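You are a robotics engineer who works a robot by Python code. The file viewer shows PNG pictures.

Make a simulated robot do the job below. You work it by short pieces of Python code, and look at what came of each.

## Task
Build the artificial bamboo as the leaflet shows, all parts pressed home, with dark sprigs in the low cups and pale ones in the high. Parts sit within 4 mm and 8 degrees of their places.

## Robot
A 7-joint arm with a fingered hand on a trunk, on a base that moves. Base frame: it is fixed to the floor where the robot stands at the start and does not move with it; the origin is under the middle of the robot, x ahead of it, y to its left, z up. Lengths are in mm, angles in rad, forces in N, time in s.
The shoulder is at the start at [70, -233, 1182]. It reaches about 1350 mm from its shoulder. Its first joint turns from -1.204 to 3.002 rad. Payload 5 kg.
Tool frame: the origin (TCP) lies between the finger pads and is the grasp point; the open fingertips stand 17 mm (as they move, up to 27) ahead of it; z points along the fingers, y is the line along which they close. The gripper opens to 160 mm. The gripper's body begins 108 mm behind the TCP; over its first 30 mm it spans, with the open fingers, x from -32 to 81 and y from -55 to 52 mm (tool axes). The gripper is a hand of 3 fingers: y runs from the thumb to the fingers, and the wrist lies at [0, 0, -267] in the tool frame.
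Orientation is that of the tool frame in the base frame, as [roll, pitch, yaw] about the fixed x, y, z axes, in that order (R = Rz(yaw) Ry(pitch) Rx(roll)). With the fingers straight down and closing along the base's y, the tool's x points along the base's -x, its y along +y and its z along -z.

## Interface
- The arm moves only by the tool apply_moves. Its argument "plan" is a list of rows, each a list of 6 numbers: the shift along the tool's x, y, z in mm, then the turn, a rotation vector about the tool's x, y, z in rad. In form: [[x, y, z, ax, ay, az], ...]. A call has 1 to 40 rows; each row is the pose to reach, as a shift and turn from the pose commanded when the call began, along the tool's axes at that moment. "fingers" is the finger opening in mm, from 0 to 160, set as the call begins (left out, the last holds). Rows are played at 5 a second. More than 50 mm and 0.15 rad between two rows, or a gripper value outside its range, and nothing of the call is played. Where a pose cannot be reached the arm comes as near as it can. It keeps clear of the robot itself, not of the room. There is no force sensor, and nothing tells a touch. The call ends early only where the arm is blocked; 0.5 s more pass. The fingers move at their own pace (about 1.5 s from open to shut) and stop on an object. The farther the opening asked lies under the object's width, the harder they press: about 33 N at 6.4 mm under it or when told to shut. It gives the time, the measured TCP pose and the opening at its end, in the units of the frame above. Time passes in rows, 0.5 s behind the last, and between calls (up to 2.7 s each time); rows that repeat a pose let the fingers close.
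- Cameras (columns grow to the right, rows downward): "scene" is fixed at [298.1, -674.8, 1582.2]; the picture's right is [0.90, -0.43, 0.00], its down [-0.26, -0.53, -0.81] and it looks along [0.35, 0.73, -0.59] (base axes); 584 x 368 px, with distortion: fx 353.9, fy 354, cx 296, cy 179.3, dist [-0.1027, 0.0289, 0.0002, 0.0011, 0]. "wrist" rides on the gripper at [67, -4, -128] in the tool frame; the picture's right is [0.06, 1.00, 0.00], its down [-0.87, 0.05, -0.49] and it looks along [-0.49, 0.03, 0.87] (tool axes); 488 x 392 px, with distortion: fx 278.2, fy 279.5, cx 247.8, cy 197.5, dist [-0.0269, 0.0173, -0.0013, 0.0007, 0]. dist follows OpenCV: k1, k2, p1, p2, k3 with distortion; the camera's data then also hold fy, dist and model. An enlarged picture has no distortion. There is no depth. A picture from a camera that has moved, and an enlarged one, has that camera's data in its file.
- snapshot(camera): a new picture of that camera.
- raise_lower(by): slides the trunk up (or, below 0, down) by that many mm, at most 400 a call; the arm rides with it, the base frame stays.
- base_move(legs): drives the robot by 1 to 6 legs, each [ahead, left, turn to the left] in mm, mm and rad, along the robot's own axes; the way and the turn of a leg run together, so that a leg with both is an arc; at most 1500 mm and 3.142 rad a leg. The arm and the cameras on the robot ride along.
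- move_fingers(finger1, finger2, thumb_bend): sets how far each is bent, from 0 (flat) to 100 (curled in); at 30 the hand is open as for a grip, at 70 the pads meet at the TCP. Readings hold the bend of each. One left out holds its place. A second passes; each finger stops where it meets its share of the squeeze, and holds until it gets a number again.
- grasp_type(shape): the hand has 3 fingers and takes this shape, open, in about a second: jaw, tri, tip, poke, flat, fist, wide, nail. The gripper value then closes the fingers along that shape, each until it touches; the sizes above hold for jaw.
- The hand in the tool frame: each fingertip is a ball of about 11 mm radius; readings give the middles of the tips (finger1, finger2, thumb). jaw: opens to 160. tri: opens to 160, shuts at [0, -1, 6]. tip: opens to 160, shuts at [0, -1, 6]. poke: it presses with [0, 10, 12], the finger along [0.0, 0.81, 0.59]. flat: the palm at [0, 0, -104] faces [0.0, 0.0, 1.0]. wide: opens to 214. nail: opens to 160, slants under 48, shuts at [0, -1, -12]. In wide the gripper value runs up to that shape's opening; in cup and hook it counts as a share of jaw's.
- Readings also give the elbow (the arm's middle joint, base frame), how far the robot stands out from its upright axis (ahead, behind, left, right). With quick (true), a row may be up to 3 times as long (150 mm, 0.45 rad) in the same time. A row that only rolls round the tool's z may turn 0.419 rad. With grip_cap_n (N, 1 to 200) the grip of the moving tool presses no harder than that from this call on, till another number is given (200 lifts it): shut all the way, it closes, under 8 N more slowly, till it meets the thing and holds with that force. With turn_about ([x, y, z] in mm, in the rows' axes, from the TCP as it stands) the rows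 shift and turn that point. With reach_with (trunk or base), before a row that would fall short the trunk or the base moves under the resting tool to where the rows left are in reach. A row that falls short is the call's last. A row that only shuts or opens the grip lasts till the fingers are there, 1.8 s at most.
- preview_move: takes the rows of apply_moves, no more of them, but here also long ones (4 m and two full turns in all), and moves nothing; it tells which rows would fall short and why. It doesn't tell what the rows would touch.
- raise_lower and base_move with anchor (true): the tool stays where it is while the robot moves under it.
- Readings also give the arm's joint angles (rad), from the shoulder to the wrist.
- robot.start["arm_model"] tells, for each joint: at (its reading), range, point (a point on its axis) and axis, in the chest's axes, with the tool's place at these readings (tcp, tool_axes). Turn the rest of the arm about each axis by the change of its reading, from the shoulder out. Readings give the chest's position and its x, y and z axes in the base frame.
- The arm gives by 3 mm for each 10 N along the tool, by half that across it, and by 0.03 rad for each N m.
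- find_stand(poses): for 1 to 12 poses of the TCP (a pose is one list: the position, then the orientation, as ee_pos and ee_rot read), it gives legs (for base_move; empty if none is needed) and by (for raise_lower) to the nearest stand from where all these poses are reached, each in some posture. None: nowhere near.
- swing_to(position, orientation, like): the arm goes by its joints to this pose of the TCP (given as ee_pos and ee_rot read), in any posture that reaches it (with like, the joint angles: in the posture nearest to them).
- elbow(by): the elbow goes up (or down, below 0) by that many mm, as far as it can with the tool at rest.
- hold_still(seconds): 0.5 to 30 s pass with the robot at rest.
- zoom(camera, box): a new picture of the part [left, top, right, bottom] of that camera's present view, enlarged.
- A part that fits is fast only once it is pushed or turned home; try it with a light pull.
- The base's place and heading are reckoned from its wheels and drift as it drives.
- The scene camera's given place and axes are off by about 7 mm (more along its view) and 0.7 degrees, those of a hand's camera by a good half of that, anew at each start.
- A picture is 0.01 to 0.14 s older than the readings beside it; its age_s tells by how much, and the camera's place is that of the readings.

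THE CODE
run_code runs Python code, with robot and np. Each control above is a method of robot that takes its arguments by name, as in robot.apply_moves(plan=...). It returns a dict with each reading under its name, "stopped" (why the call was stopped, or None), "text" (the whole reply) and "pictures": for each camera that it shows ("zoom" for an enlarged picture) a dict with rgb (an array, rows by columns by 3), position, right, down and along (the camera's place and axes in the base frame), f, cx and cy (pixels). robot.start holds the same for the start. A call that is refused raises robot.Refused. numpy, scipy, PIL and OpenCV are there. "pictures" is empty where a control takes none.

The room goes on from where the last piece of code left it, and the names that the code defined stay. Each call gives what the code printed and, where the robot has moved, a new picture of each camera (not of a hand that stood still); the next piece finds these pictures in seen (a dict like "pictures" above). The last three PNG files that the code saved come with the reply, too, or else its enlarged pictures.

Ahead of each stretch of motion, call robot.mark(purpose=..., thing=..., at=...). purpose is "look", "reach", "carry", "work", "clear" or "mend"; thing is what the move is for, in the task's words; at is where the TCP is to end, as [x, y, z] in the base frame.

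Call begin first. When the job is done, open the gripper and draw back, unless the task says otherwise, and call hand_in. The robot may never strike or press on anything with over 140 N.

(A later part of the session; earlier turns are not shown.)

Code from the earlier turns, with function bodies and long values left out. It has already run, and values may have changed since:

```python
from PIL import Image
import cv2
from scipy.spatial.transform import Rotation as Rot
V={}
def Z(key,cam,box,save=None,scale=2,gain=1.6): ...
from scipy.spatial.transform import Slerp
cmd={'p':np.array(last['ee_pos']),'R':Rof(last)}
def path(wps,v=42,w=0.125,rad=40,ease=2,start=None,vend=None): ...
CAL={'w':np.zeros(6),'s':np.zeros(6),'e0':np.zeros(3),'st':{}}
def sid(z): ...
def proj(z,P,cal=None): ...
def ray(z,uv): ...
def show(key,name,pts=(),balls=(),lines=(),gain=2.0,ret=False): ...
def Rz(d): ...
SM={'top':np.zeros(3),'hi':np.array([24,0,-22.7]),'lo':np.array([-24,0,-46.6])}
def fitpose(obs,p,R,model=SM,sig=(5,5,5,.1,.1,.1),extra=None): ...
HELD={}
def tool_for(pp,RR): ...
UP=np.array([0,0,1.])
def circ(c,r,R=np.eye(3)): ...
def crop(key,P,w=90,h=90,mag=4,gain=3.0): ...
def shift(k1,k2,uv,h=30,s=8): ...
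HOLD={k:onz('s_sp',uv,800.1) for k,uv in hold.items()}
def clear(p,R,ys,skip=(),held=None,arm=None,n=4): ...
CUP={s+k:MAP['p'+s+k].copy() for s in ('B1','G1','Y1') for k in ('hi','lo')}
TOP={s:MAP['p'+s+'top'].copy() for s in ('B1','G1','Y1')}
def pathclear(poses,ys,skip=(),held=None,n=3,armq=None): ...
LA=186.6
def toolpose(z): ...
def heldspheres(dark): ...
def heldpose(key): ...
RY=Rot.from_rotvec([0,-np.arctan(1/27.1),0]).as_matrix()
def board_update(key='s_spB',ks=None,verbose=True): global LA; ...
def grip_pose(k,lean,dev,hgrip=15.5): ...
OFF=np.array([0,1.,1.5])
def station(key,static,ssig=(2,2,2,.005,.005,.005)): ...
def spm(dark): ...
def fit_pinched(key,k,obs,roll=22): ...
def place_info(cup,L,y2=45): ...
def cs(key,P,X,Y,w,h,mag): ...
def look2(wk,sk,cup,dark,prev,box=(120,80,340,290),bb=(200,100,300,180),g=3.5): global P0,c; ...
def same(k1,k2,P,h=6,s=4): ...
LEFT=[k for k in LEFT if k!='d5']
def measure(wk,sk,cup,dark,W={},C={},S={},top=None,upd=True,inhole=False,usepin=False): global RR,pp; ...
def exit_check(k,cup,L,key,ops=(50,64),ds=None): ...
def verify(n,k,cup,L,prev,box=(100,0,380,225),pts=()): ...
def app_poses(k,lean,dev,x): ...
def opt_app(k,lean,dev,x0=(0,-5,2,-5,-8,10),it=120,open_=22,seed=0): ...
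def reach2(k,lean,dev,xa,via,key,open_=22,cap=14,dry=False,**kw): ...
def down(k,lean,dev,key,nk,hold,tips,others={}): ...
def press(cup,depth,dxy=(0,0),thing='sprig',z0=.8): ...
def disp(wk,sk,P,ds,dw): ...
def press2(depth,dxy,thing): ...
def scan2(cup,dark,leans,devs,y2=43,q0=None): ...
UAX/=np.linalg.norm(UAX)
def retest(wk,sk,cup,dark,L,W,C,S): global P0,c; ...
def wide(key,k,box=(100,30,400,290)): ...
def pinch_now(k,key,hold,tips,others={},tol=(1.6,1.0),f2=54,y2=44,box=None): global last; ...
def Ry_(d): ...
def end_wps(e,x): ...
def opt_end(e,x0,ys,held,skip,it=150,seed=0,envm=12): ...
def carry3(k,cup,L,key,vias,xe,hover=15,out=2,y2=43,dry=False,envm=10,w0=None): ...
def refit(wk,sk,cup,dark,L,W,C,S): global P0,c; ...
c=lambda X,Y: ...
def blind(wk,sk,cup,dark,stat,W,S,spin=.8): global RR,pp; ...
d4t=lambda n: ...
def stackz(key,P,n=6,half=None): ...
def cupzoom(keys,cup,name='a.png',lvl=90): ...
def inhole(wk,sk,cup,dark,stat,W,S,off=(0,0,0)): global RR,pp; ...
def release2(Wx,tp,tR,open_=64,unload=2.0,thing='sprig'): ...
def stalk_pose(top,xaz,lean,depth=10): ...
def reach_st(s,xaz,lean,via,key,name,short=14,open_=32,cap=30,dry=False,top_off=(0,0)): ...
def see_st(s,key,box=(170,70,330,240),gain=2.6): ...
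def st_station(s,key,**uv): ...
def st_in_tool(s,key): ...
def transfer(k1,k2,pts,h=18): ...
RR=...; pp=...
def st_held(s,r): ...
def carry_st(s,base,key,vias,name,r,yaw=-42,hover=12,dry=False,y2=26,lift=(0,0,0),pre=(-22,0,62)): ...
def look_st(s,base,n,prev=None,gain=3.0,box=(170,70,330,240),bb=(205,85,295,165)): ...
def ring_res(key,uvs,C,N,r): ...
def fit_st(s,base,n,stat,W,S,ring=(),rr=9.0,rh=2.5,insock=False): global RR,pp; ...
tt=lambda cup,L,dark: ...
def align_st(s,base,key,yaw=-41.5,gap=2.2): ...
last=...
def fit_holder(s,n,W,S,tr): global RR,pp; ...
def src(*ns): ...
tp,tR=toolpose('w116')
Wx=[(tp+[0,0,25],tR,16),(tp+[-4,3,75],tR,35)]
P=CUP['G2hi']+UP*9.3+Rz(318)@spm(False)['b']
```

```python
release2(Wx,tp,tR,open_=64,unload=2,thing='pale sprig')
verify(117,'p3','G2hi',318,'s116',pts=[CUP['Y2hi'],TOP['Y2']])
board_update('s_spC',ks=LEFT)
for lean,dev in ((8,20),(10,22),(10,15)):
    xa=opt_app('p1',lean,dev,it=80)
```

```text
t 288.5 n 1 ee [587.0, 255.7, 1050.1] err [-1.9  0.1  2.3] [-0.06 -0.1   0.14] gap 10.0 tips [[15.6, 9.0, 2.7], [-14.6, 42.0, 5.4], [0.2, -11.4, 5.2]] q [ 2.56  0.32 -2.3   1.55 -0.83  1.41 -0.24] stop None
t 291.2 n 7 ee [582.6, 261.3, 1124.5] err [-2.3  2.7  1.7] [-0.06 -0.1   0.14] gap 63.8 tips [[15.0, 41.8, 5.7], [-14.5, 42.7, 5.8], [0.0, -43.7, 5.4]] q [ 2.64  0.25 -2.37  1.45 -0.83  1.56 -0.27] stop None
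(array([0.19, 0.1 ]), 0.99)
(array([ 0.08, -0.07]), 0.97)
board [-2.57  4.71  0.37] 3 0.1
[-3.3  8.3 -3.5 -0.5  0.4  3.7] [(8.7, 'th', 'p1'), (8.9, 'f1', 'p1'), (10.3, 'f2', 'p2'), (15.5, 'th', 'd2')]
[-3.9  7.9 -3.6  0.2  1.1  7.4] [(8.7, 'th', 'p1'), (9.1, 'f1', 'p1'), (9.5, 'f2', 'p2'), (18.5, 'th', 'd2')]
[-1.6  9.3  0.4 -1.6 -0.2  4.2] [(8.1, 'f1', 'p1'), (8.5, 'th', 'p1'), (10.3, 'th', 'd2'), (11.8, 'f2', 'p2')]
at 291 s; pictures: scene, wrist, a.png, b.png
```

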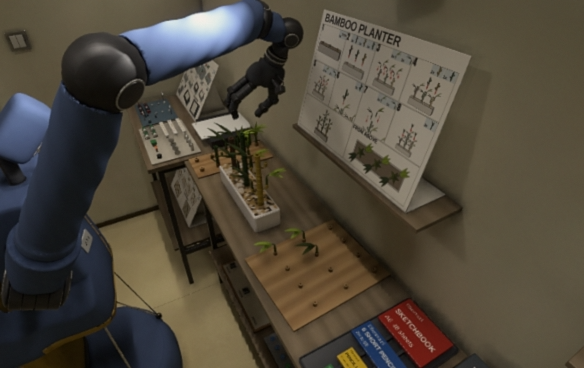

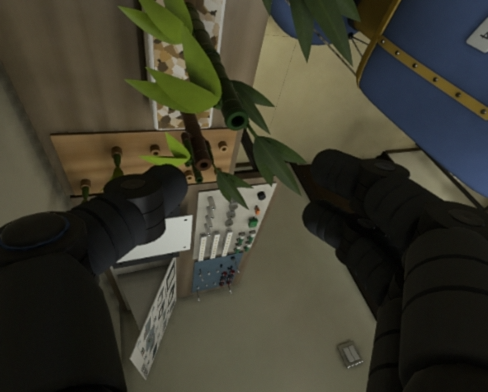

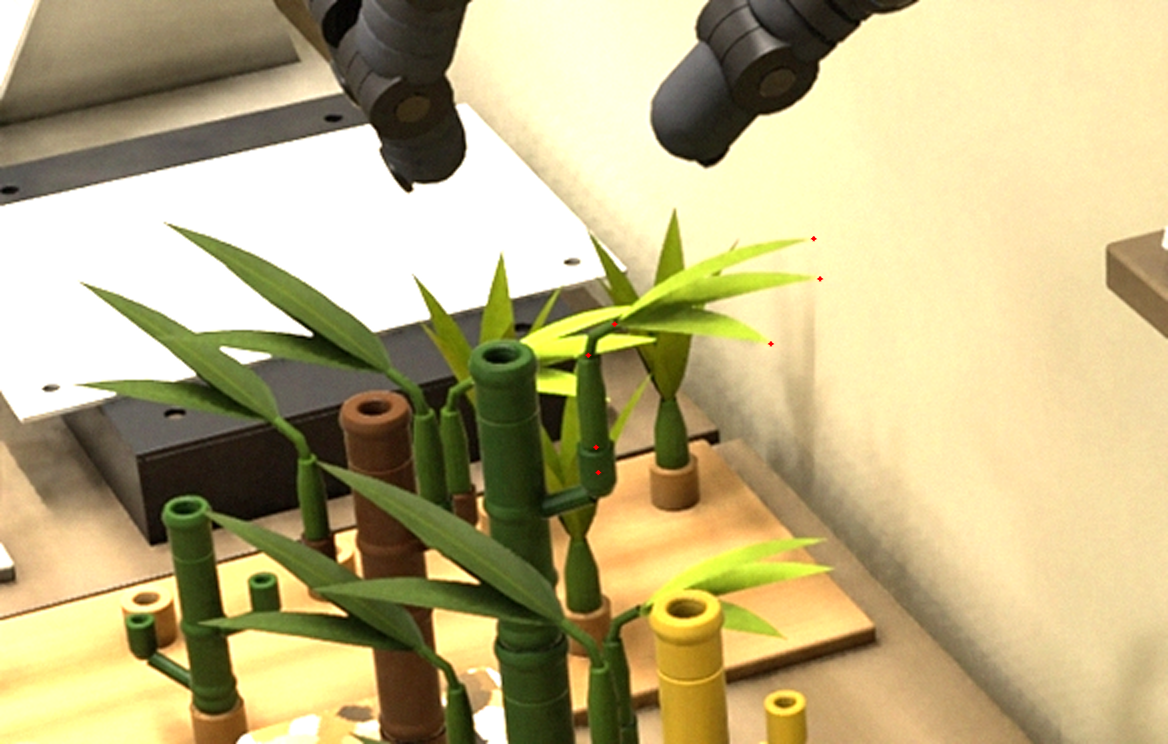

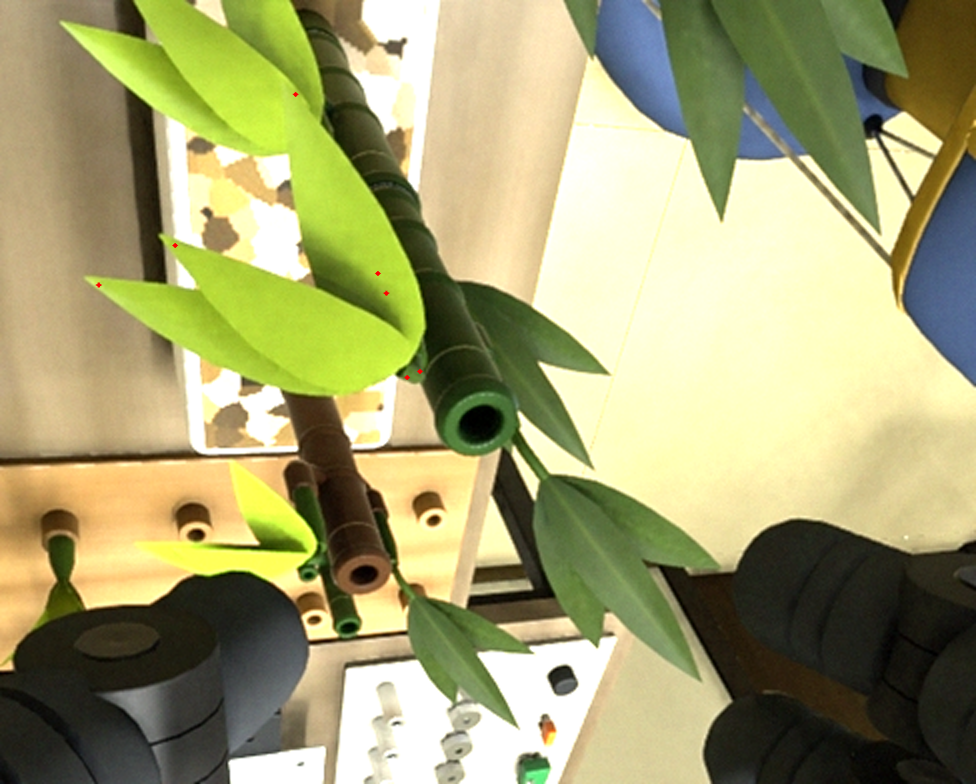

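```python
scan2('Y2hi',False,(14,20,26,32),(30,45,60,75))
```

```text
14 30 (14, 332) [ 0.31 -1.27 -0.9 ] 0.0 [(6.5, 'th', 'Y2'), (8.2, 'f1', 'Y2')] [(12.9, 'palm', 'shelf')] ['w:-5leaf', 'w:-5leaf', 's:5f1', 's:7f1']
14 45 (14, 317) [ 0.4  -1.33 -0.61] 0.0 [(6.8, 'th', 'Y2'), (6.9, 'f1', 'Y2')] [(2.8, 'th', 'shelf')] ['w:-0leaf', 'w:0leaf', 's:5f1', 's:7f1']
14 60 (14, 302) [ 0.48 -1.33 -0.29] 0.0 [(2.9, 'f2', 'd1'), (3.4, 'f1', 'Y2')] [(-3.1, 'th', 'shelf')] ['w:1f1', 'w:2f1', 's:6f1', 's:8f1']
14 75 (14, 287) [ 0.54 -1.32  0.02] 0.0 [(-0.6, 'f1', 'Y2'), (5.7, 'f2', 'd1')] [(4.4, 'th', 'shelf')] ['w:1f1', 'w:2f1', 's:8f1', 's:9f1']
20 30 (20, 330) [ 0.27 -1.17 -0.9 ] 0.0 [(6.4, 'th', 'Y2'), (8.1, 'f1', 'Y2')] [(-0.0, 'palm', 'shelf')] ['w:-2leaf', 'w:-2leaf', 's:5f1', 's:6f1']
20 45 (20, 315) [ 0.42 -1.31 -0.63] 0.0 [(6.7, 'th', 'Y2'), (7.5, 'f1', 'Y2')] [(-7.0, 'th', 'shelf')] ['w:-0leaf', 'w:0leaf', 's:5f1', 's:7f1']
20 60 (20, 300) [ 0.52 -1.31 -0.29] 0.0 [(4.0, 'f1', 'Y2'), (6.3, 'f2', 'Y2')] [(-3.9, 'th', 'shelf')] ['w:2f1', 'w:3f1', 's:6f1', 's:7f1']
20 75 (20, 285) [ 0.6  -1.28  0.05] 0.0 [(0.4, 'f1', 'Y2'), (6.7, 'th', 'Y2')] [(5.5, 'th', 'shelf')] ['w:2f1', 'w:3f1', 's:7f1', 's:9f1']
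26 30 (26, 330) [ 0.24 -1.1  -0.91] 0.0 [(6.3, 'th', 'Y2'), (7.9, 'f1', 'Y2')] [(-20.4, 'palm', 'leaflet')] ['w:2leaf', 'w:2leaf', 's:4f1', 's:6f1']
26 45 (26, 315) [ 0.43 -1.28 -0.65] 0.0 [(6.7, 'th', 'Y2'), (7.8, 'f1', 'Y2')] [(-13.6, 'th', 'shelf')] ['w:1leaf', 'w:1leaf', 's:5f1', 's:6f1']
26 60 (26, 300) [ 0.57 -1.29 -0.27] 0.0 [(4.7, 'f1', 'Y2'), (6.7, 'th', 'Y2')] [(-6.6, 'th', 'shelf')] ['w:4f1', 'w:5f1', 's:6f1', 's:7f1']
26 75 (26, 285) [ 0.67 -1.23  0.09] 0.0 [(1.1, 'f1', 'Y2'), (6.7, 'th', 'Y2')] [(6.1, 'th', 'shelf')] ['w:4f1', 'w:5f1', 's:7f1', 's:8f1']
32 30 (32, 329) [ 0.24 -1.25 -1.07] 6.9 [(6.2, 'th', 'Y2'), (7.8, 'f1', 'Y2')] [(-43.1, 'palm', 'leaflet')] ['w:5f1', 'w:7f1', 's:4f1', 's:6f1']
32 45 (32, 314) [ 0.44 -1.24 -0.64] 0.0 [(6.7, 'th', 'Y2'), (7.8, 'f1', 'Y2')] [(-20.6, 'palm', 'leaflet')] ['w:3leaf', 'w:3leaf', 's:4f1', 's:6f1']
32 60 (32, 299) [ 0.62 -1.26 -0.25] 0.0 [(5.3, 'f1', 'Y2'), (6.7, 'th', 'Y2')] [(-11.7, 'palm', 'shelf')] ['w:5f1', 'w:7f1', 's:5f1', 's:7f1']
32 75 (32, 284) [ 0.73 -1.18  0.13] 0.0 [(1.7, 'f1', 'Y2'), (6.7, 'th', 'Y2')] [(4.7, 'palm', 'shelf')] ['w:5f1', 'w:7f1', 's:7f1', 's:8f1']
at 291 s; pictures: none, as the robot has not moved
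```

```python
xa=np.array([-3.3,8,-2,-2,2,3.])
via=[((538,222,1138),.3),((510,90,1080),.7),((530,5,970),.95)]
sl=Slerp([0,1],Rot.from_matrix([cmd['R'],app_poses('p1',6,18,xa)[0][1]]))
print(pathclear(path([(np.array(v,float),sl(s).as_matrix()) for v,s in via[:2]],start=(cmd['p']+OFF,cmd['R']),v=10,ease=4),(43,43,-44),n=5,armq=np.array(last['joint angles'])))
reach2('p1',6,18,xa,via,'w118',dry=True)
print(clear(*grip_pose('p1',6,18),(22,44,-23),n=5))
```

```text
[(12.7, 'th', 'p3'), (33.5, 'arm', 'leaflet'), (33.5, 'palm', 'leaflet'), (46.0, 'th', 'Y2'), (46.5, 'f2', 'd1')]
20 [(7.9, 'f1', 'p1'), (8.8, 'th', 'p1'), (10.1, 'th', 'd2'), (10.8, 'f2', 'p2'), (18.9, 'f2', 'p1'), (23.9, 'th', 'p3')]
DRY every row is in reach
[(9.2, 'th', 'd2'), (9.3, 'f1', 'p1'), (10.1, 'th', 'p1'), (14.2, 'th', 'table'), (16.3, 'f1', 'table')]
at 291 s; pictures: scene, wrist
```

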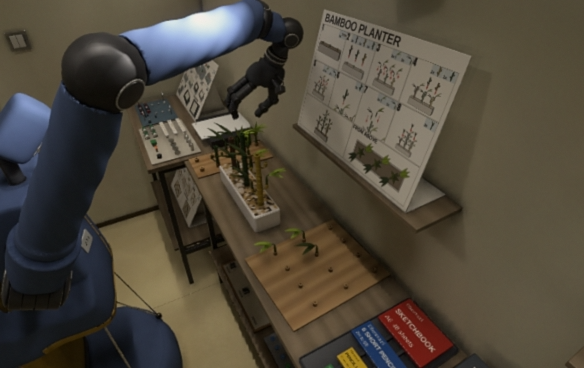

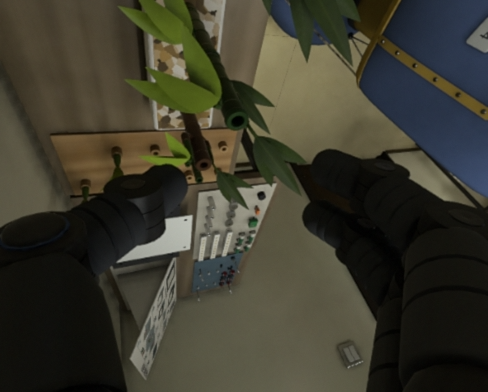

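```python
via[0]=((538,224,1143),.3)
reach2('p1',6,19,xa,via,'w118')
wide('w118','p1')
```

```text
20 [(8.2, 'f1', 'p1'), (8.8, 'th', 'p1'), (10.3, 'f2', 'p2'), (11.3, 'th', 'd2'), (18.9, 'f2', 'p1'), (25.1, 'th', 'p3')]
t 295.5 n 20 ee [557.3, -3.0, 831.0] err [0.3 1.9 0.5] [-0.16 -0.19 -0.03] gap 22.8 tips [[15.0, 21.3, 6.9], [-15.0, 22.0, 5.5], [0.0, -23.5, 5.4]] q [ 2.51  0.79 -2.26  2.08 -1.2   0.52  1.14] stop None
w118 {'h': [410.0, 357.0], 't': [423.0, 442.0], 'b': [429.0, 422.0], 'l': [647.0, -48.0], 'r': [223.0, -45.0], 'm': [464.0, -110.0], 'peg': [407.0, 337.0]}
{}
w118 {'h': [462.0, 381.0], 't': [472.0, 443.0], 'b': [476.0, 428.0], 'l': [635.0, 86.0], 'r': [326.0, 88.0], 'm': [501.0, 41.0], 'peg': [460.0, 367.0]}
{'p2': [462.0, 722.0], 'd1': [115.0, 390.0], 'd2': [204.0, 736.0]}
at 296 s; pictures: scene, wrist, a.png
```

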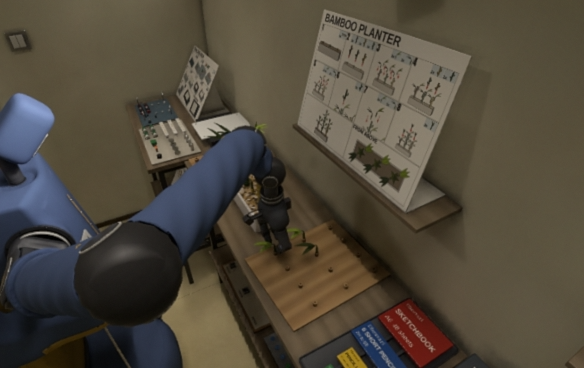

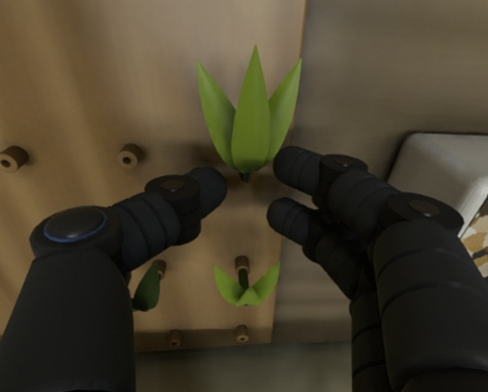

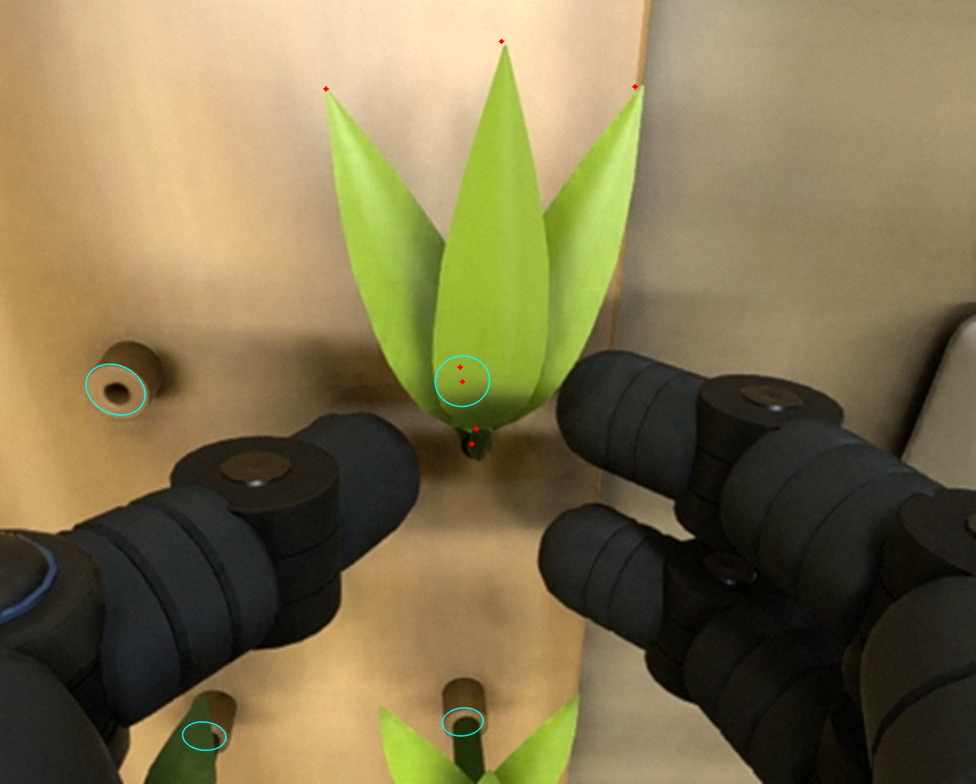

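```python
down('p1',6,19,'w118','w119',None,{'l':(643,85),'r':(327,90),'m':(505,43)},{'d1':(117,393),'p2':(465,723)})
wide('w119','p1')
```

```text
cam [-0.   -0.41 -0.78] [-0.01 -0.   -0.05] [-0.1, -0.6, -0.2, 0.4, -0.8, 0.6, 0.5, -0.0, 0.4, -0.2]
[  0.23  -2.29 -10.84]
t 296.4 n 3 ee [558.2, -6.5, 821.0] err [0.9 0.7 1.3] [ 0.21 -0.15  0.04] gap 22.8 tips [[15.0, 21.3, 6.9], [-15.0, 22.0, 5.5], [0.0, -23.5, 5.4]] q [ 2.5   0.81 -2.26  2.09 -1.18  0.5   1.14] stop None
w119 {'h': [438.0, 397.0], 't': [459.0, 496.0], 'b': [469.0, 480.0], 'l': [726.0, -16.0], 'r': [257.0, -10.0], 'm': [546.0, -73.0], 'peg': [433.0, 374.0]}
{}
w119 {'h': [482.0, 410.0], 't': [497.0, 482.0], 'b': [505.0, 471.0], 'l': [692.0, 109.0], 'r': [351.0, 114.0], 'm': [561.0, 68.0], 'peg': [478.0, 393.0]}
{'p2': [478.0, 756.0], 'd1': [114.0, 422.0], 'd2': [208.0, 774.0]}
at 296 s; pictures: scene, wrist, a.png
```

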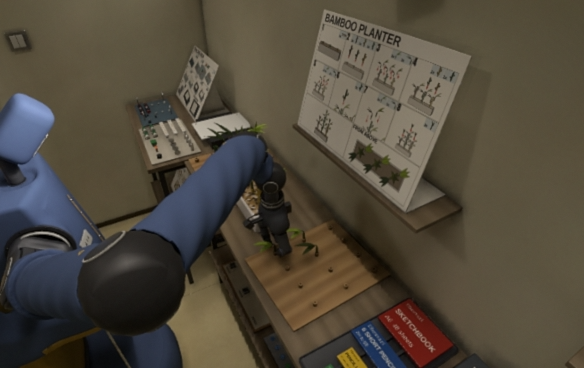

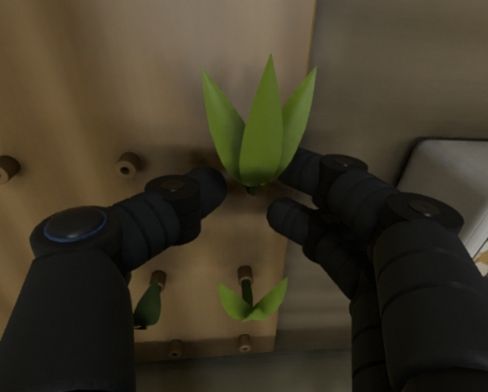

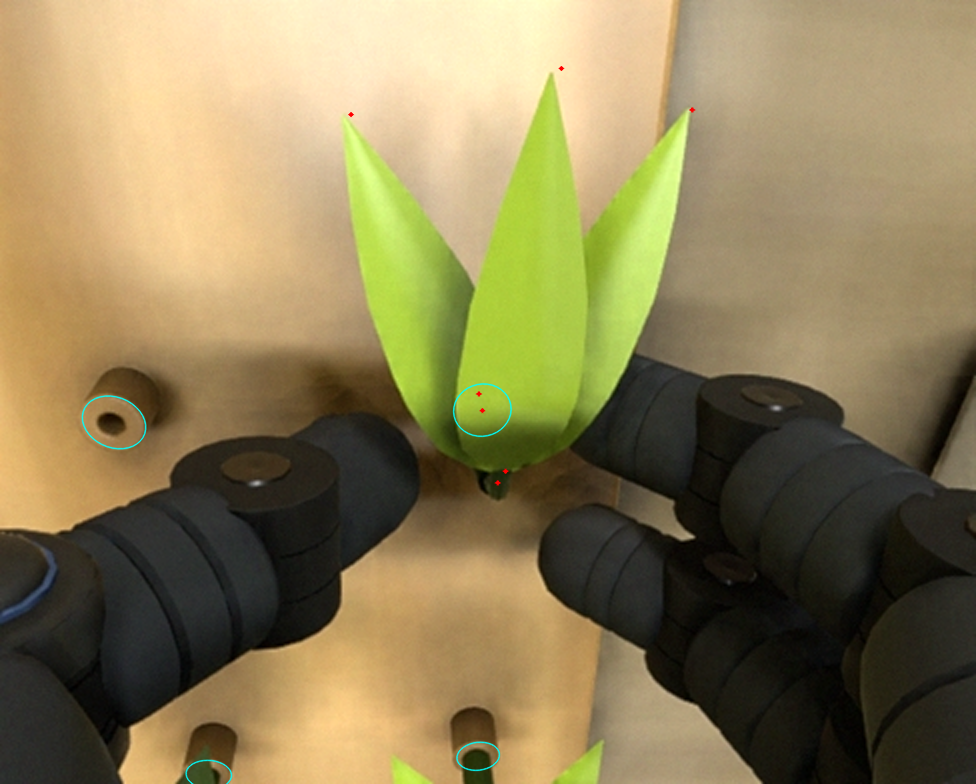

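```python
pinch_now('p1','w119',None,{'l':(689,108),'r':(343,115),'m':(552,70)},{'d1':(111,423),'p2':(476,756)},box=(100,30,400,290))
```

```text
cam [-0.13  0.6  -0.05] [-0.01 -0.01 -0.03] [-0.2, -0.1, -0.1, 0.1, -0.6, 0.5, 0.5, -0.1, 0.4, -0.3]
stem pt [7.08 0.24 3.64] grip height 15.1 along pinch -0.4 across -0.3
[(9.5, 'f1', 'p1'), (9.9, 'th', 'p1'), (11.4, 'th', 'd2')]
[72.0, 54.0, 70.0] [[15.5, 8.4, 2.0], [-15.5, 42.3, 6.0], [-0.3, -9.9, 5.5]] 298.8
w119p {'h': [480.0, 283.0], 't': [497.0, 373.0], 'b': [488.0, 362.0], 'l': [555.0, -122.0], 'r': [149.0, 4.0], 'm': [312.0, -100.0], 'peg': [476.0, 262.0]}
w119p {'h': [482.0, 410.0], 't': [497.0, 482.0], 'b': [505.0, 470.0], 'l': [691.0, 109.0], 'r': [350.0, 114.0], 'm': [559.0, 68.0], 'peg': [478.0, 393.0]}
{'p2': [478.0, 755.0], 'd1': [114.0, 422.0], 'd2': [209.0, 774.0]}
at 299 s; pictures: scene, wrist, a.png
```

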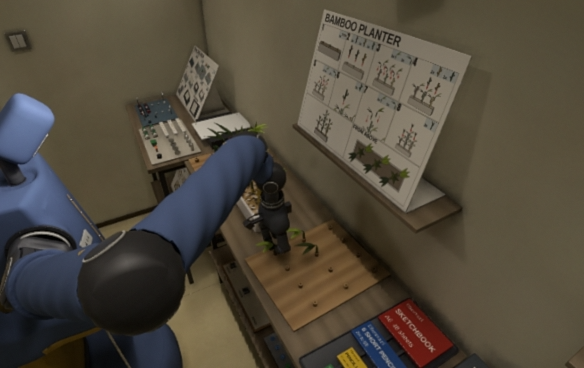

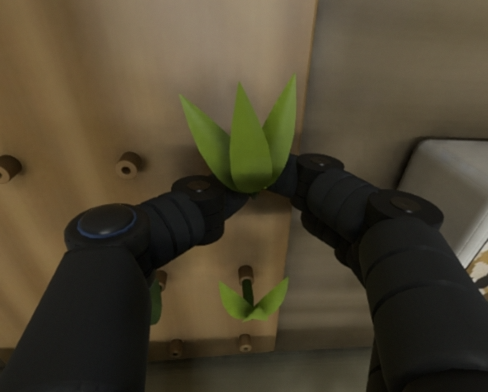

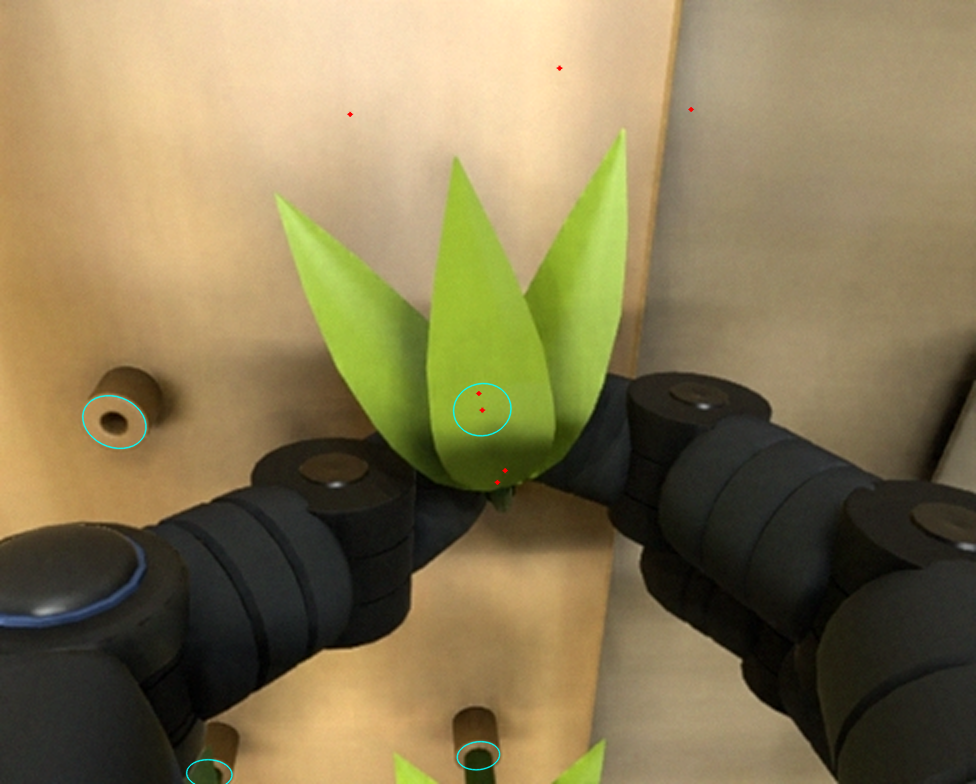

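```python
station('w119p',[('w119p',HOLD['d1'],(113,422),2),('w119p',HOLD['p2'],(478,755),2)],ssig=(1,1,1,.002,.002,.002)) if False else None
fit_pinched('w119p','p1',[('l',(624,128),2),('r',(275,193),2),('m',(456,155),2),('t',(501,496),4)],roll=15)
HP1=dict(HELD)
LEFT.remove('p1');place_info('Y2hi',318,y2=43)
e=tool_for(CUP['Y2hi']+UP*15+Rz(318)[:,0]*1,Rz(318))
xe=opt_end(e,np.zeros(9),(8,43,-10),heldspheres(False),('p1',),it=120)
```

```text
fit [550.43  -4.73 801.1 ] tilt [1.74 0.96] yaw -164.2 sd [0.39 0.42 0.57] [0.4  0.34 0.34] res [-0.1  0.5  0.   0.4  0.  -0.4 -0.2 -0.7 -0.4  0.1  0.3]
grip pt [6.43 1.17 3.41] stem [-0.1   0.1  -0.99] line.stem 3.7
Y2hi (8, 350) [ 2.66  0.29 -2.37  1.63 -1.28  1.13 -1.17] 0.0 [(4.9, 'th', 'Y2'), (7.5, 'f1', 'Y2'), (14.4, 'cam', 'shelf'), (15.8, 'th', 'p3'), (16.4, 'cam', 'leaflet')]
[-4.8 -2.  -1.2 -2.2 -2.2  1.8 -0.6 -0.1 -2.6] [(3.9, 'held', 'Y2'), (7.5, 'th', 'Y2'), (14.7, 'th', 'p3'), (16.7, 'f1', 'Y2'), (19.9, 'f2', 'Y2'), (25.1, 'cam', 'leaflet')]
at 299 s; pictures: none, as the robot has not moved
```

```python
xe=np.array([-8,-4,-2,-2,-2.2,1.,-1.2,0,-1.2])
vias=[((520,25,985),.3),((535,85,1075),.75)]
carry3('p1','Y2hi',318,'w119p',vias,xe,out=1,dry=True)
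```

```text
27 [(3.7, 'held', 'Y2'), (7.3, 'th', 'Y2'), (15.1, 'th', 'p3'), (16.6, 'f1', 'Y2'), (18.6, 'th', 'd2'), (20.3, 'f2', 'Y2'), (21.9, 'cam', 'leaflet'), (21.9, 'f2', 'p2'), (24.7, 'th', 'shelf')]
DRY every row is in reach
at 299 s; pictures: scene, wrist
```

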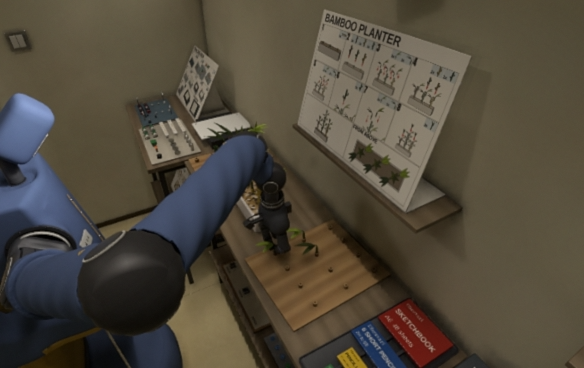

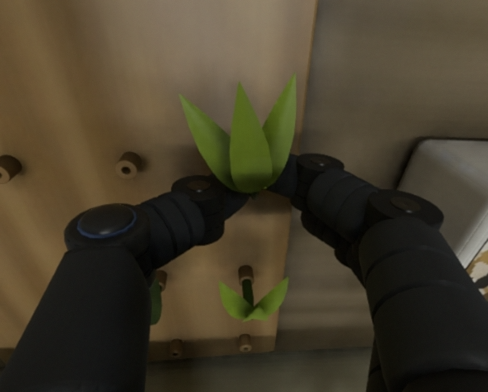

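```python
carry3('p1','Y2hi',318,'w119p',vias,xe,out=2.2)
CAL['st'][sid(V['w119p'])]=CAL['st'][sid(V['w119p'])]
look2('w120','s120','Y2hi',False,'none' if False else 'w119p',box=(100,30,400,290),g=2.6);
Image.fromarray(crop('s120',CUP['Y2hi']+UP*40+Rz(318)[:,0]*25,w=200,h=180,mag=5,gain=3)).save('c.png')
```

```text
27 [(3.9, 'held', 'Y2'), (8.3, 'th', 'Y2'), (16.2, 'th', 'p3'), (17.7, 'f1', 'Y2'), (18.6, 'th', 'd2'), (20.1, 'f2', 'Y2'), (21.0, 'cam', 'leaflet'), (21.9, 'f2', 'p2'), (24.2, 'th', 'shelf')]
t 304.6 n 27 ee [587.7, 142.1, 1049.7] err [-0.9  1.5  1.5] [ 0.12 -0.3  -0.14] gap 8.7 tips [[15.5, 8.4, 2.0], [-15.5, 42.3, 6.0], [-0.1, -9.4, 3.9]] q [ 2.7   0.28 -2.39  1.64 -1.25  1.14 -1.15] stop None
pred peg-cup [ 1.5  -2.07  8.37] [-2.    0.09]
scene crop: cup [441. 787.] {'h': [461.0, 576.0], 't': [424.0, 191.0], 'b': [539.0, 59.0], 'peg': [471.0, 682.0]}
wrist {'h': [483.0, 411.0], 't': [500.0, 493.0], 'b': [501.0, 490.0], 'l': [624.0, 129.0], 'r': [275.0, 194.0], 'm': [456.0, 154.0], 'peg': [479.0, 392.0]} close: peg [456. 585.] cup [444. 561.]
at 305 s; pictures: scene, wrist, a.png, b.png, c.png
```

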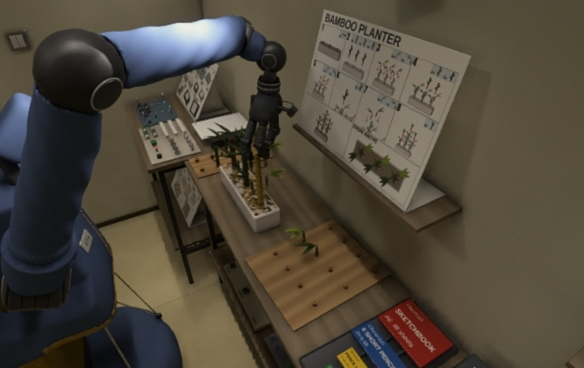

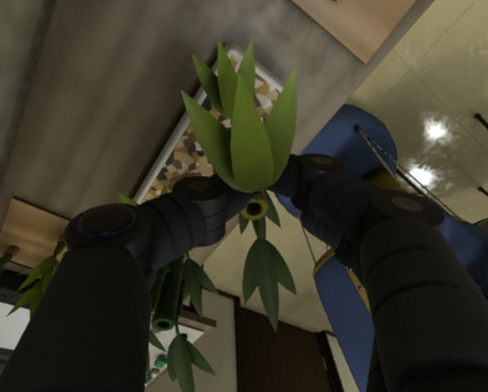

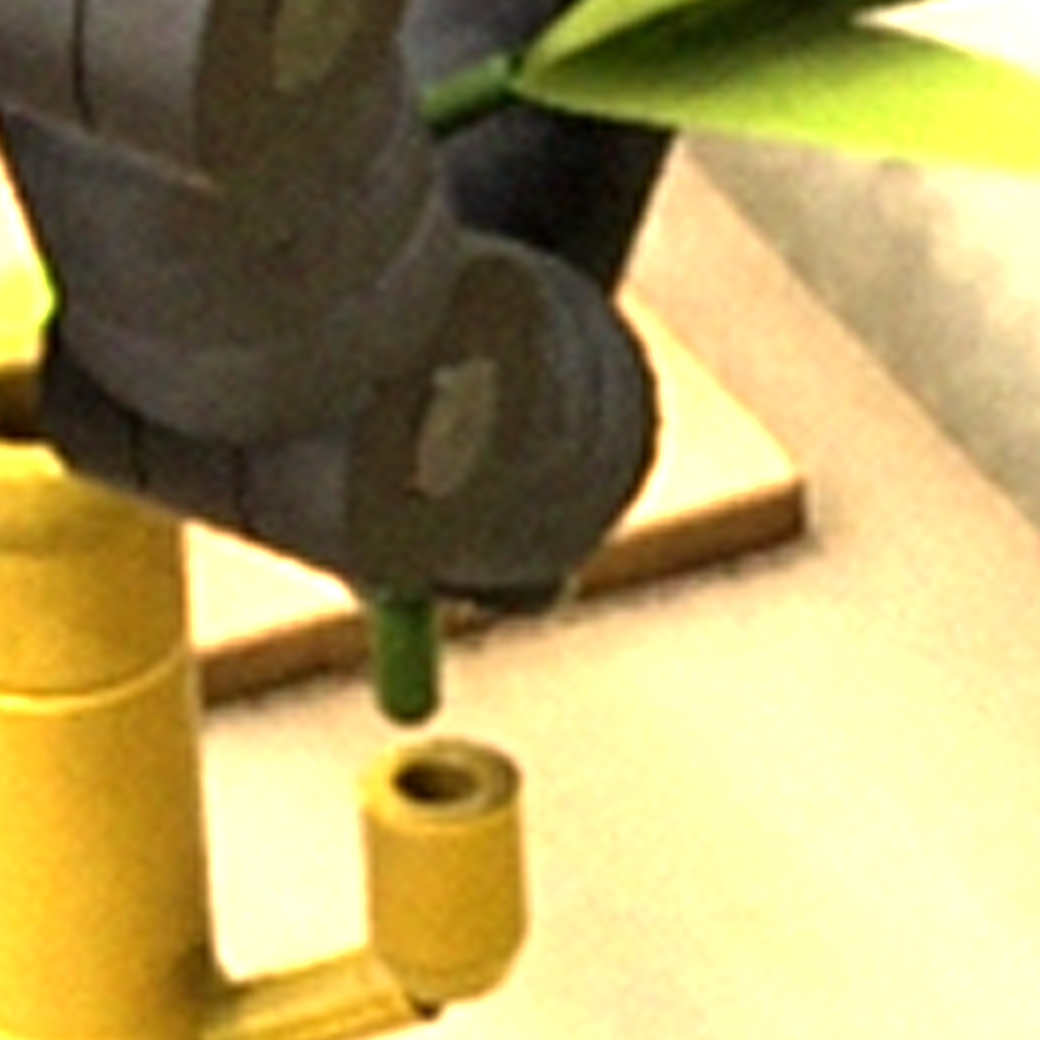

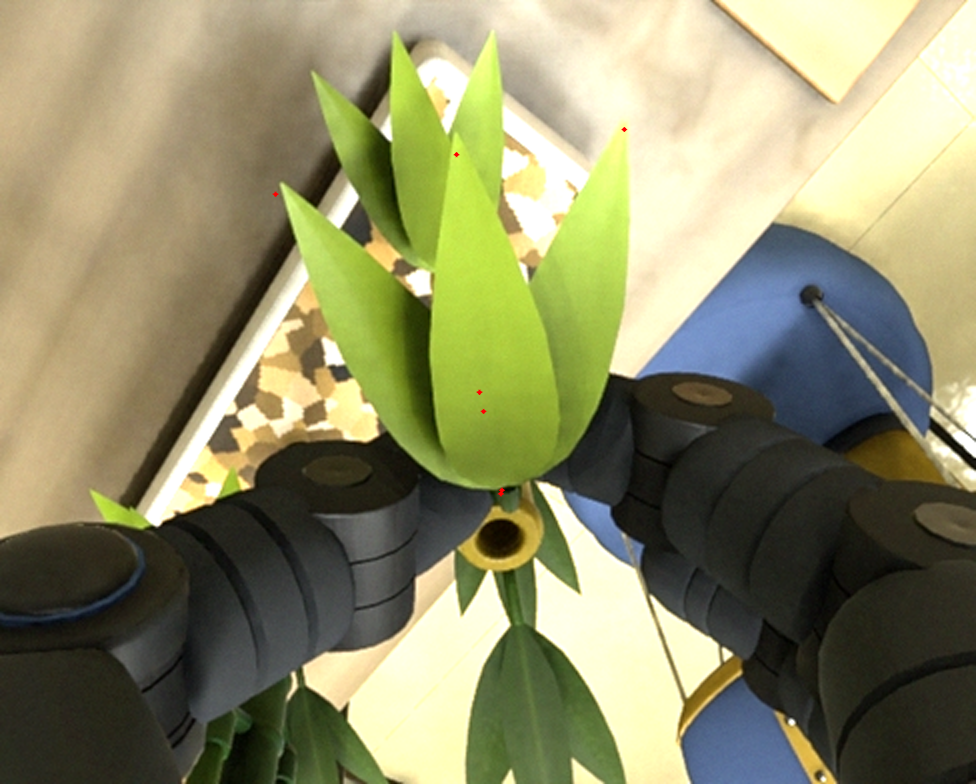

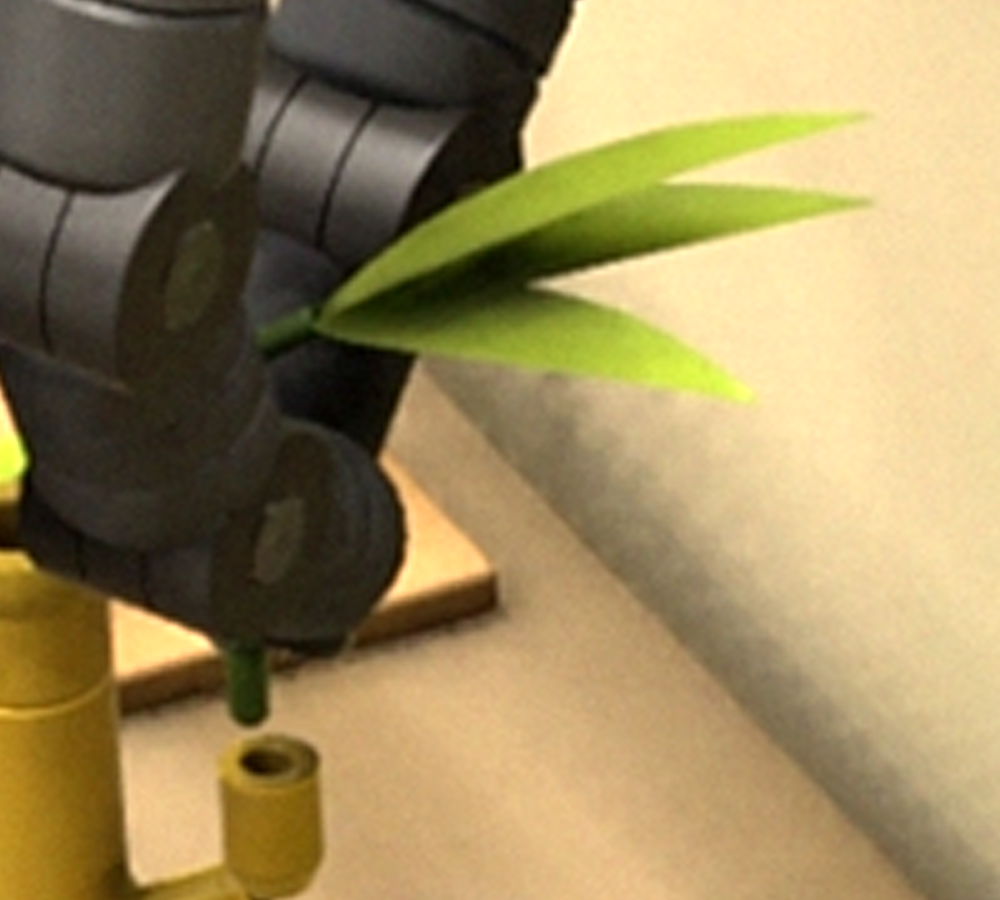

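```python
o,d=ray('s120',c(441,781));CUP['Y2hi']=o+d*((CUP['Y2hi']-o)@d);print(CUP['Y2hi']-TOP['Y2'],CUP['Y2lo']-TOP['Y2'],Rz(-42)@SM['hi'],Rz(-42)@SM['lo'],d)
Pc=CUP['Y2hi']+UP*40+Rz(318)[:,0]*25
big=lambda sk,X,Y:cs(sk,Pc,X,Y,200,180,5)
mp=spm(False);md=spm(True)
P4=lambda n:CUP['Y1hi']-UP*.8+Rz(318)@mp[n]
D1=lambda n:CUP['Y2lo']-UP*.8+Rz(138)@md[n]
CAL['st'][sid(V['w120'])]=np.zeros(6)
print([proj('w120',P).round() for P in (TOP['Y2'],P4('l'),P4('m'),P4('r'),D1('b'))])
def blind2(wk,sk,cup,stat,W,S,pin,spin,Sb={},ssig=(2,2,2,.002,.002,.002),quiet=False):
    global pp,RR
    station(wk,stat,ssig=ssig)
    obs=[(wk,n,W[n],3) for n in W]+[(sk,n,c(*S[n]),{'peg':.5,'t':1,'b':3}.get(n,4)) for n in S]+[(sk,n,big(sk,*Sb[n]),2.5) for n in Sb]
    tp,tR=toolpose(wk);pn=tp+tR@pin;ax=tR@UAX
    def ex(p,R):
        d=pn-p;d=d-R[:,2]*(d@R[:,2]);return np.array([d@ax,d@np.cross(ax,R[:,2])])/spin
    p0,R0=heldpose(wk)
    pp,RR=fitpose(obs,p0,R0,mp,sig=(5,5,5,.3,.3,.4),extra=ex)
    g=tR.T@(pp-tp);s=tR.T@RR[:,2];g=g+s*(5.4-g[2])/s[2]
    print('   peg-cup',pp+RR@[0,0,-7.6]-CUP[cup],'base-cup',pp-CUP[cup],'pin',g)
stat=[('w120',TOP['Y2'],(501,537),1.5),('w120',P4('l'),(493,29),6),('w120',P4('m'),(395,30),6),('w120',P4('r'),(313,70),6),('w120',D1('b'),(520,626),5)]
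Wp={'l':(627,120),'r':(280,182),'m':(455,131)};Sp={'peg':(409,709),'b':(515,75)};Sb={'m':(872,117),'r':(756,401),'l':(874,203)}
print({n:((proj('s120',heldpose('w120')[0]+heldpose('w120')[1]@mp[n])-proj('s120',Pc))*2.5+[500,450]).round() for n in 'lrm'})
```

```text
[ 18.3  -15.94 -22.59] [-17.66  15.79 -46.68] [ 17.84 -16.06 -22.7 ] [-17.84  16.06 -46.6 ] [ 0.29  0.79 -0.55]
[array([501., 545.]), array([505.,  40.]), array([410.,  35.]), array([325.,  73.]), array([516., 624.])]
{'l': array([775., 379.]), 'r': array([894., 179.]), 'm': array([885.,  87.])}
at 305 s; pictures: none, as the robot has not moved
```

```python
Sb={'m':(872,117),'l':(756,401),'r':(874,203)}
for pin,sp in (((6.5,1.75,5.4),100),((6.63,1.5,5.4),.7),((6.2,2.5,5.4),.7)):
    blind2('w120','s120','Y2hi',stat,Wp,Sp,np.array(pin),sp,Sb)
print('no scene leaves');blind2('w120','s120','Y2hi',stat,Wp,Sp,np.array((6.5,1.75,5.4)),.7)
# residual of the leaf model on a seated pale sprig seen from the scene
M=lambda n:CUP['G2hi']-UP*1.1+Rz(318.3)@mp[n]
print({n:(np.array(u)-proj('s117',M(n))).round(1) for n,u in dict(m=(810,239),r=(817,278),l=(770,343)).items()})
show('s120','a.png',gain=3,pts=[P4(n) for n in 'lrmbt']+[pp+RR@mp[n] for n in 'lrmb']+[TOP['Y2'],CUP['Y2hi']])
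```

```text
cam [-1.16  0.74  0.53] [-0.03  0.03 -0.09] [-1.0, 0.8, 1.5, 0.5, 1.9, -0.6, 1.4, -0.8, -1.1, -1.5]
fit [ 586.4   135.18 1030.03] tilt [ 0.6  -0.09] yaw -41.7 sd [0.19 0.39 0.28] [0.36 0.31 0.47] res [-0.5 -0.   2.   0.4 -0.4  0.6  0.2 -0.3 -0.4  0.6  1.2 -0.5  0.8  0.1  0.7  1.1 -0.  -0. ]
   peg-cup [-2.8  -2.87  7.69] base-cup [-2.72 -2.88 15.29] pin [6.02 3.26 5.4 ]
cam [-1.16  0.74  0.53] [-0.03  0.03 -0.09] [-1.0, 0.8, 1.5, 0.5, 1.9, -0.6, 1.4, -0.8, -1.1, -1.5]
fit [ 586.54  135.43 1029.87] tilt [ 0.63 -0.08] yaw -42.0 sd [0.17 0.34 0.26] [0.36 0.31 0.45] res [-0.7  0.3  1.9  0.1 -0.5  0.7  0.6 -0.5 -0.4  0.6  1.1 -0.3  0.6  0.3  0.8  1.4 -1.  -2.1]
   peg-cup [-2.66 -2.62  7.53] base-cup [-2.58 -2.63 15.13] pin [5.9  2.99 5.4 ]
cam [-1.16  0.74  0.53] [-0.03  0.03 -0.09] [-1.0, 0.8, 1.5, 0.5, 1.9, -0.6, 1.4, -0.8, -1.1, -1.5]
fit [ 586.46  135.3  1029.95] tilt [ 0.61 -0.09] yaw -41.8 sd [0.17 0.34 0.26] [0.36 0.31 0.45] res [-0.6  0.1  1.9  0.3 -0.5  0.6  0.4 -0.4 -0.4  0.6  1.1 -0.4  0.7  0.2  0.7  1.2 -0.5 -0.8]
   peg-cup [-2.73 -2.75  7.61] base-cup [-2.65 -2.76 15.21] pin [5.96 3.13 5.4 ]
no scene leaves
cam [-1.16  0.74  0.53] [-0.03  0.03 -0.09] [-1.0, 0.8, 1.5, 0.5, 1.9, -0.6, 1.4, -0.8, -1.1, -1.5]
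fit [ 586.57  135.52 1029.79] tilt [ 0.78 -0.07] yaw -42.1 sd [0.21 0.52 0.4 ] [0.48 0.36 0.51] res [-0.8  0.2  1.9 -0.4 -0.7  0.1  0.4 -0.3 -0.3  0.6 -0.7 -1.7]
   peg-cup [-2.65 -2.53  7.46] base-cup [-2.54 -2.54 15.05] pin [5.87 2.88 5.4 ]
{'m': array([-3.7,  0.2]), 'r': array([-2.7, -0.9]), 'l': array([-1.3, -0.9])}
at 305 s; pictures: a.png
```

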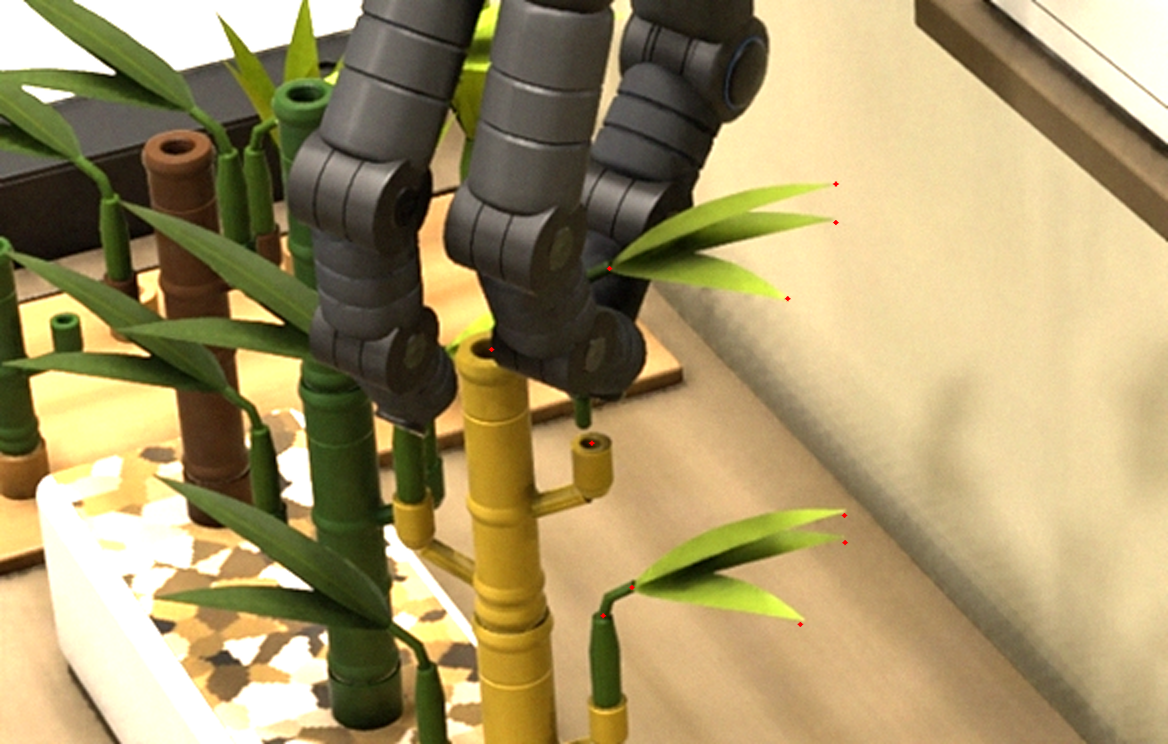

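```python
def cr(key,u,w=60,h=60,mag=8,lvl=80):
    z=V[key];s=z['scale'];u=(np.array(u,float)+.5)/s-.5
    M=np.array([[mag,0,w*mag/2-mag*u[0]],[0,mag,h*mag/2-mag*u[1]]])
    im=cv2.warpAffine(z['rgb'].astype(np.float32),M,(w*mag,h*mag),flags=cv2.INTER_CUBIC)
    return (255*np.clip(im/lvl,0,1)**.6).astype(np.uint8)
Image.fromarray(np.hstack([cr('w118',(475,445)),cr('w119',(500,490)),cr('w119p',(500,490)),cr('w120',(500,490))])).save('a.png')
Z('w120c','wrist',[215,160,295,230]);show('w120c','b.png',gain=5,pts=[pp+RR@mp['t'],pp+RR@mp['b'],TOP['Y2']],lines=[circ(TOP['Y2'],4,np.eye(3)),circ(pp+RR@mp['t'],2.6,RR)])
for k_,b_,R_ in (('w118',HOLD['p1'],Rz(LA)@RY.T),('w119',HOLD['p1'],Rz(LA)@RY.T)):
    print(k_,proj(k_,b_+R_@mp['t']),proj(k_,b_+R_@(mp['t']+[0,0,5])))
print(proj('w120',pp+RR@mp['t']),proj('w120',pp+RR@(mp['t']+[0,0,5])))
```

```text
w118 [474.75 445.81] [476.97 459.63]
w119 [493.83 482.84] [497.1  498.93]
[507.96 491.13] [510.91 508.28]
at 305 s; pictures: a.png, b.png
```

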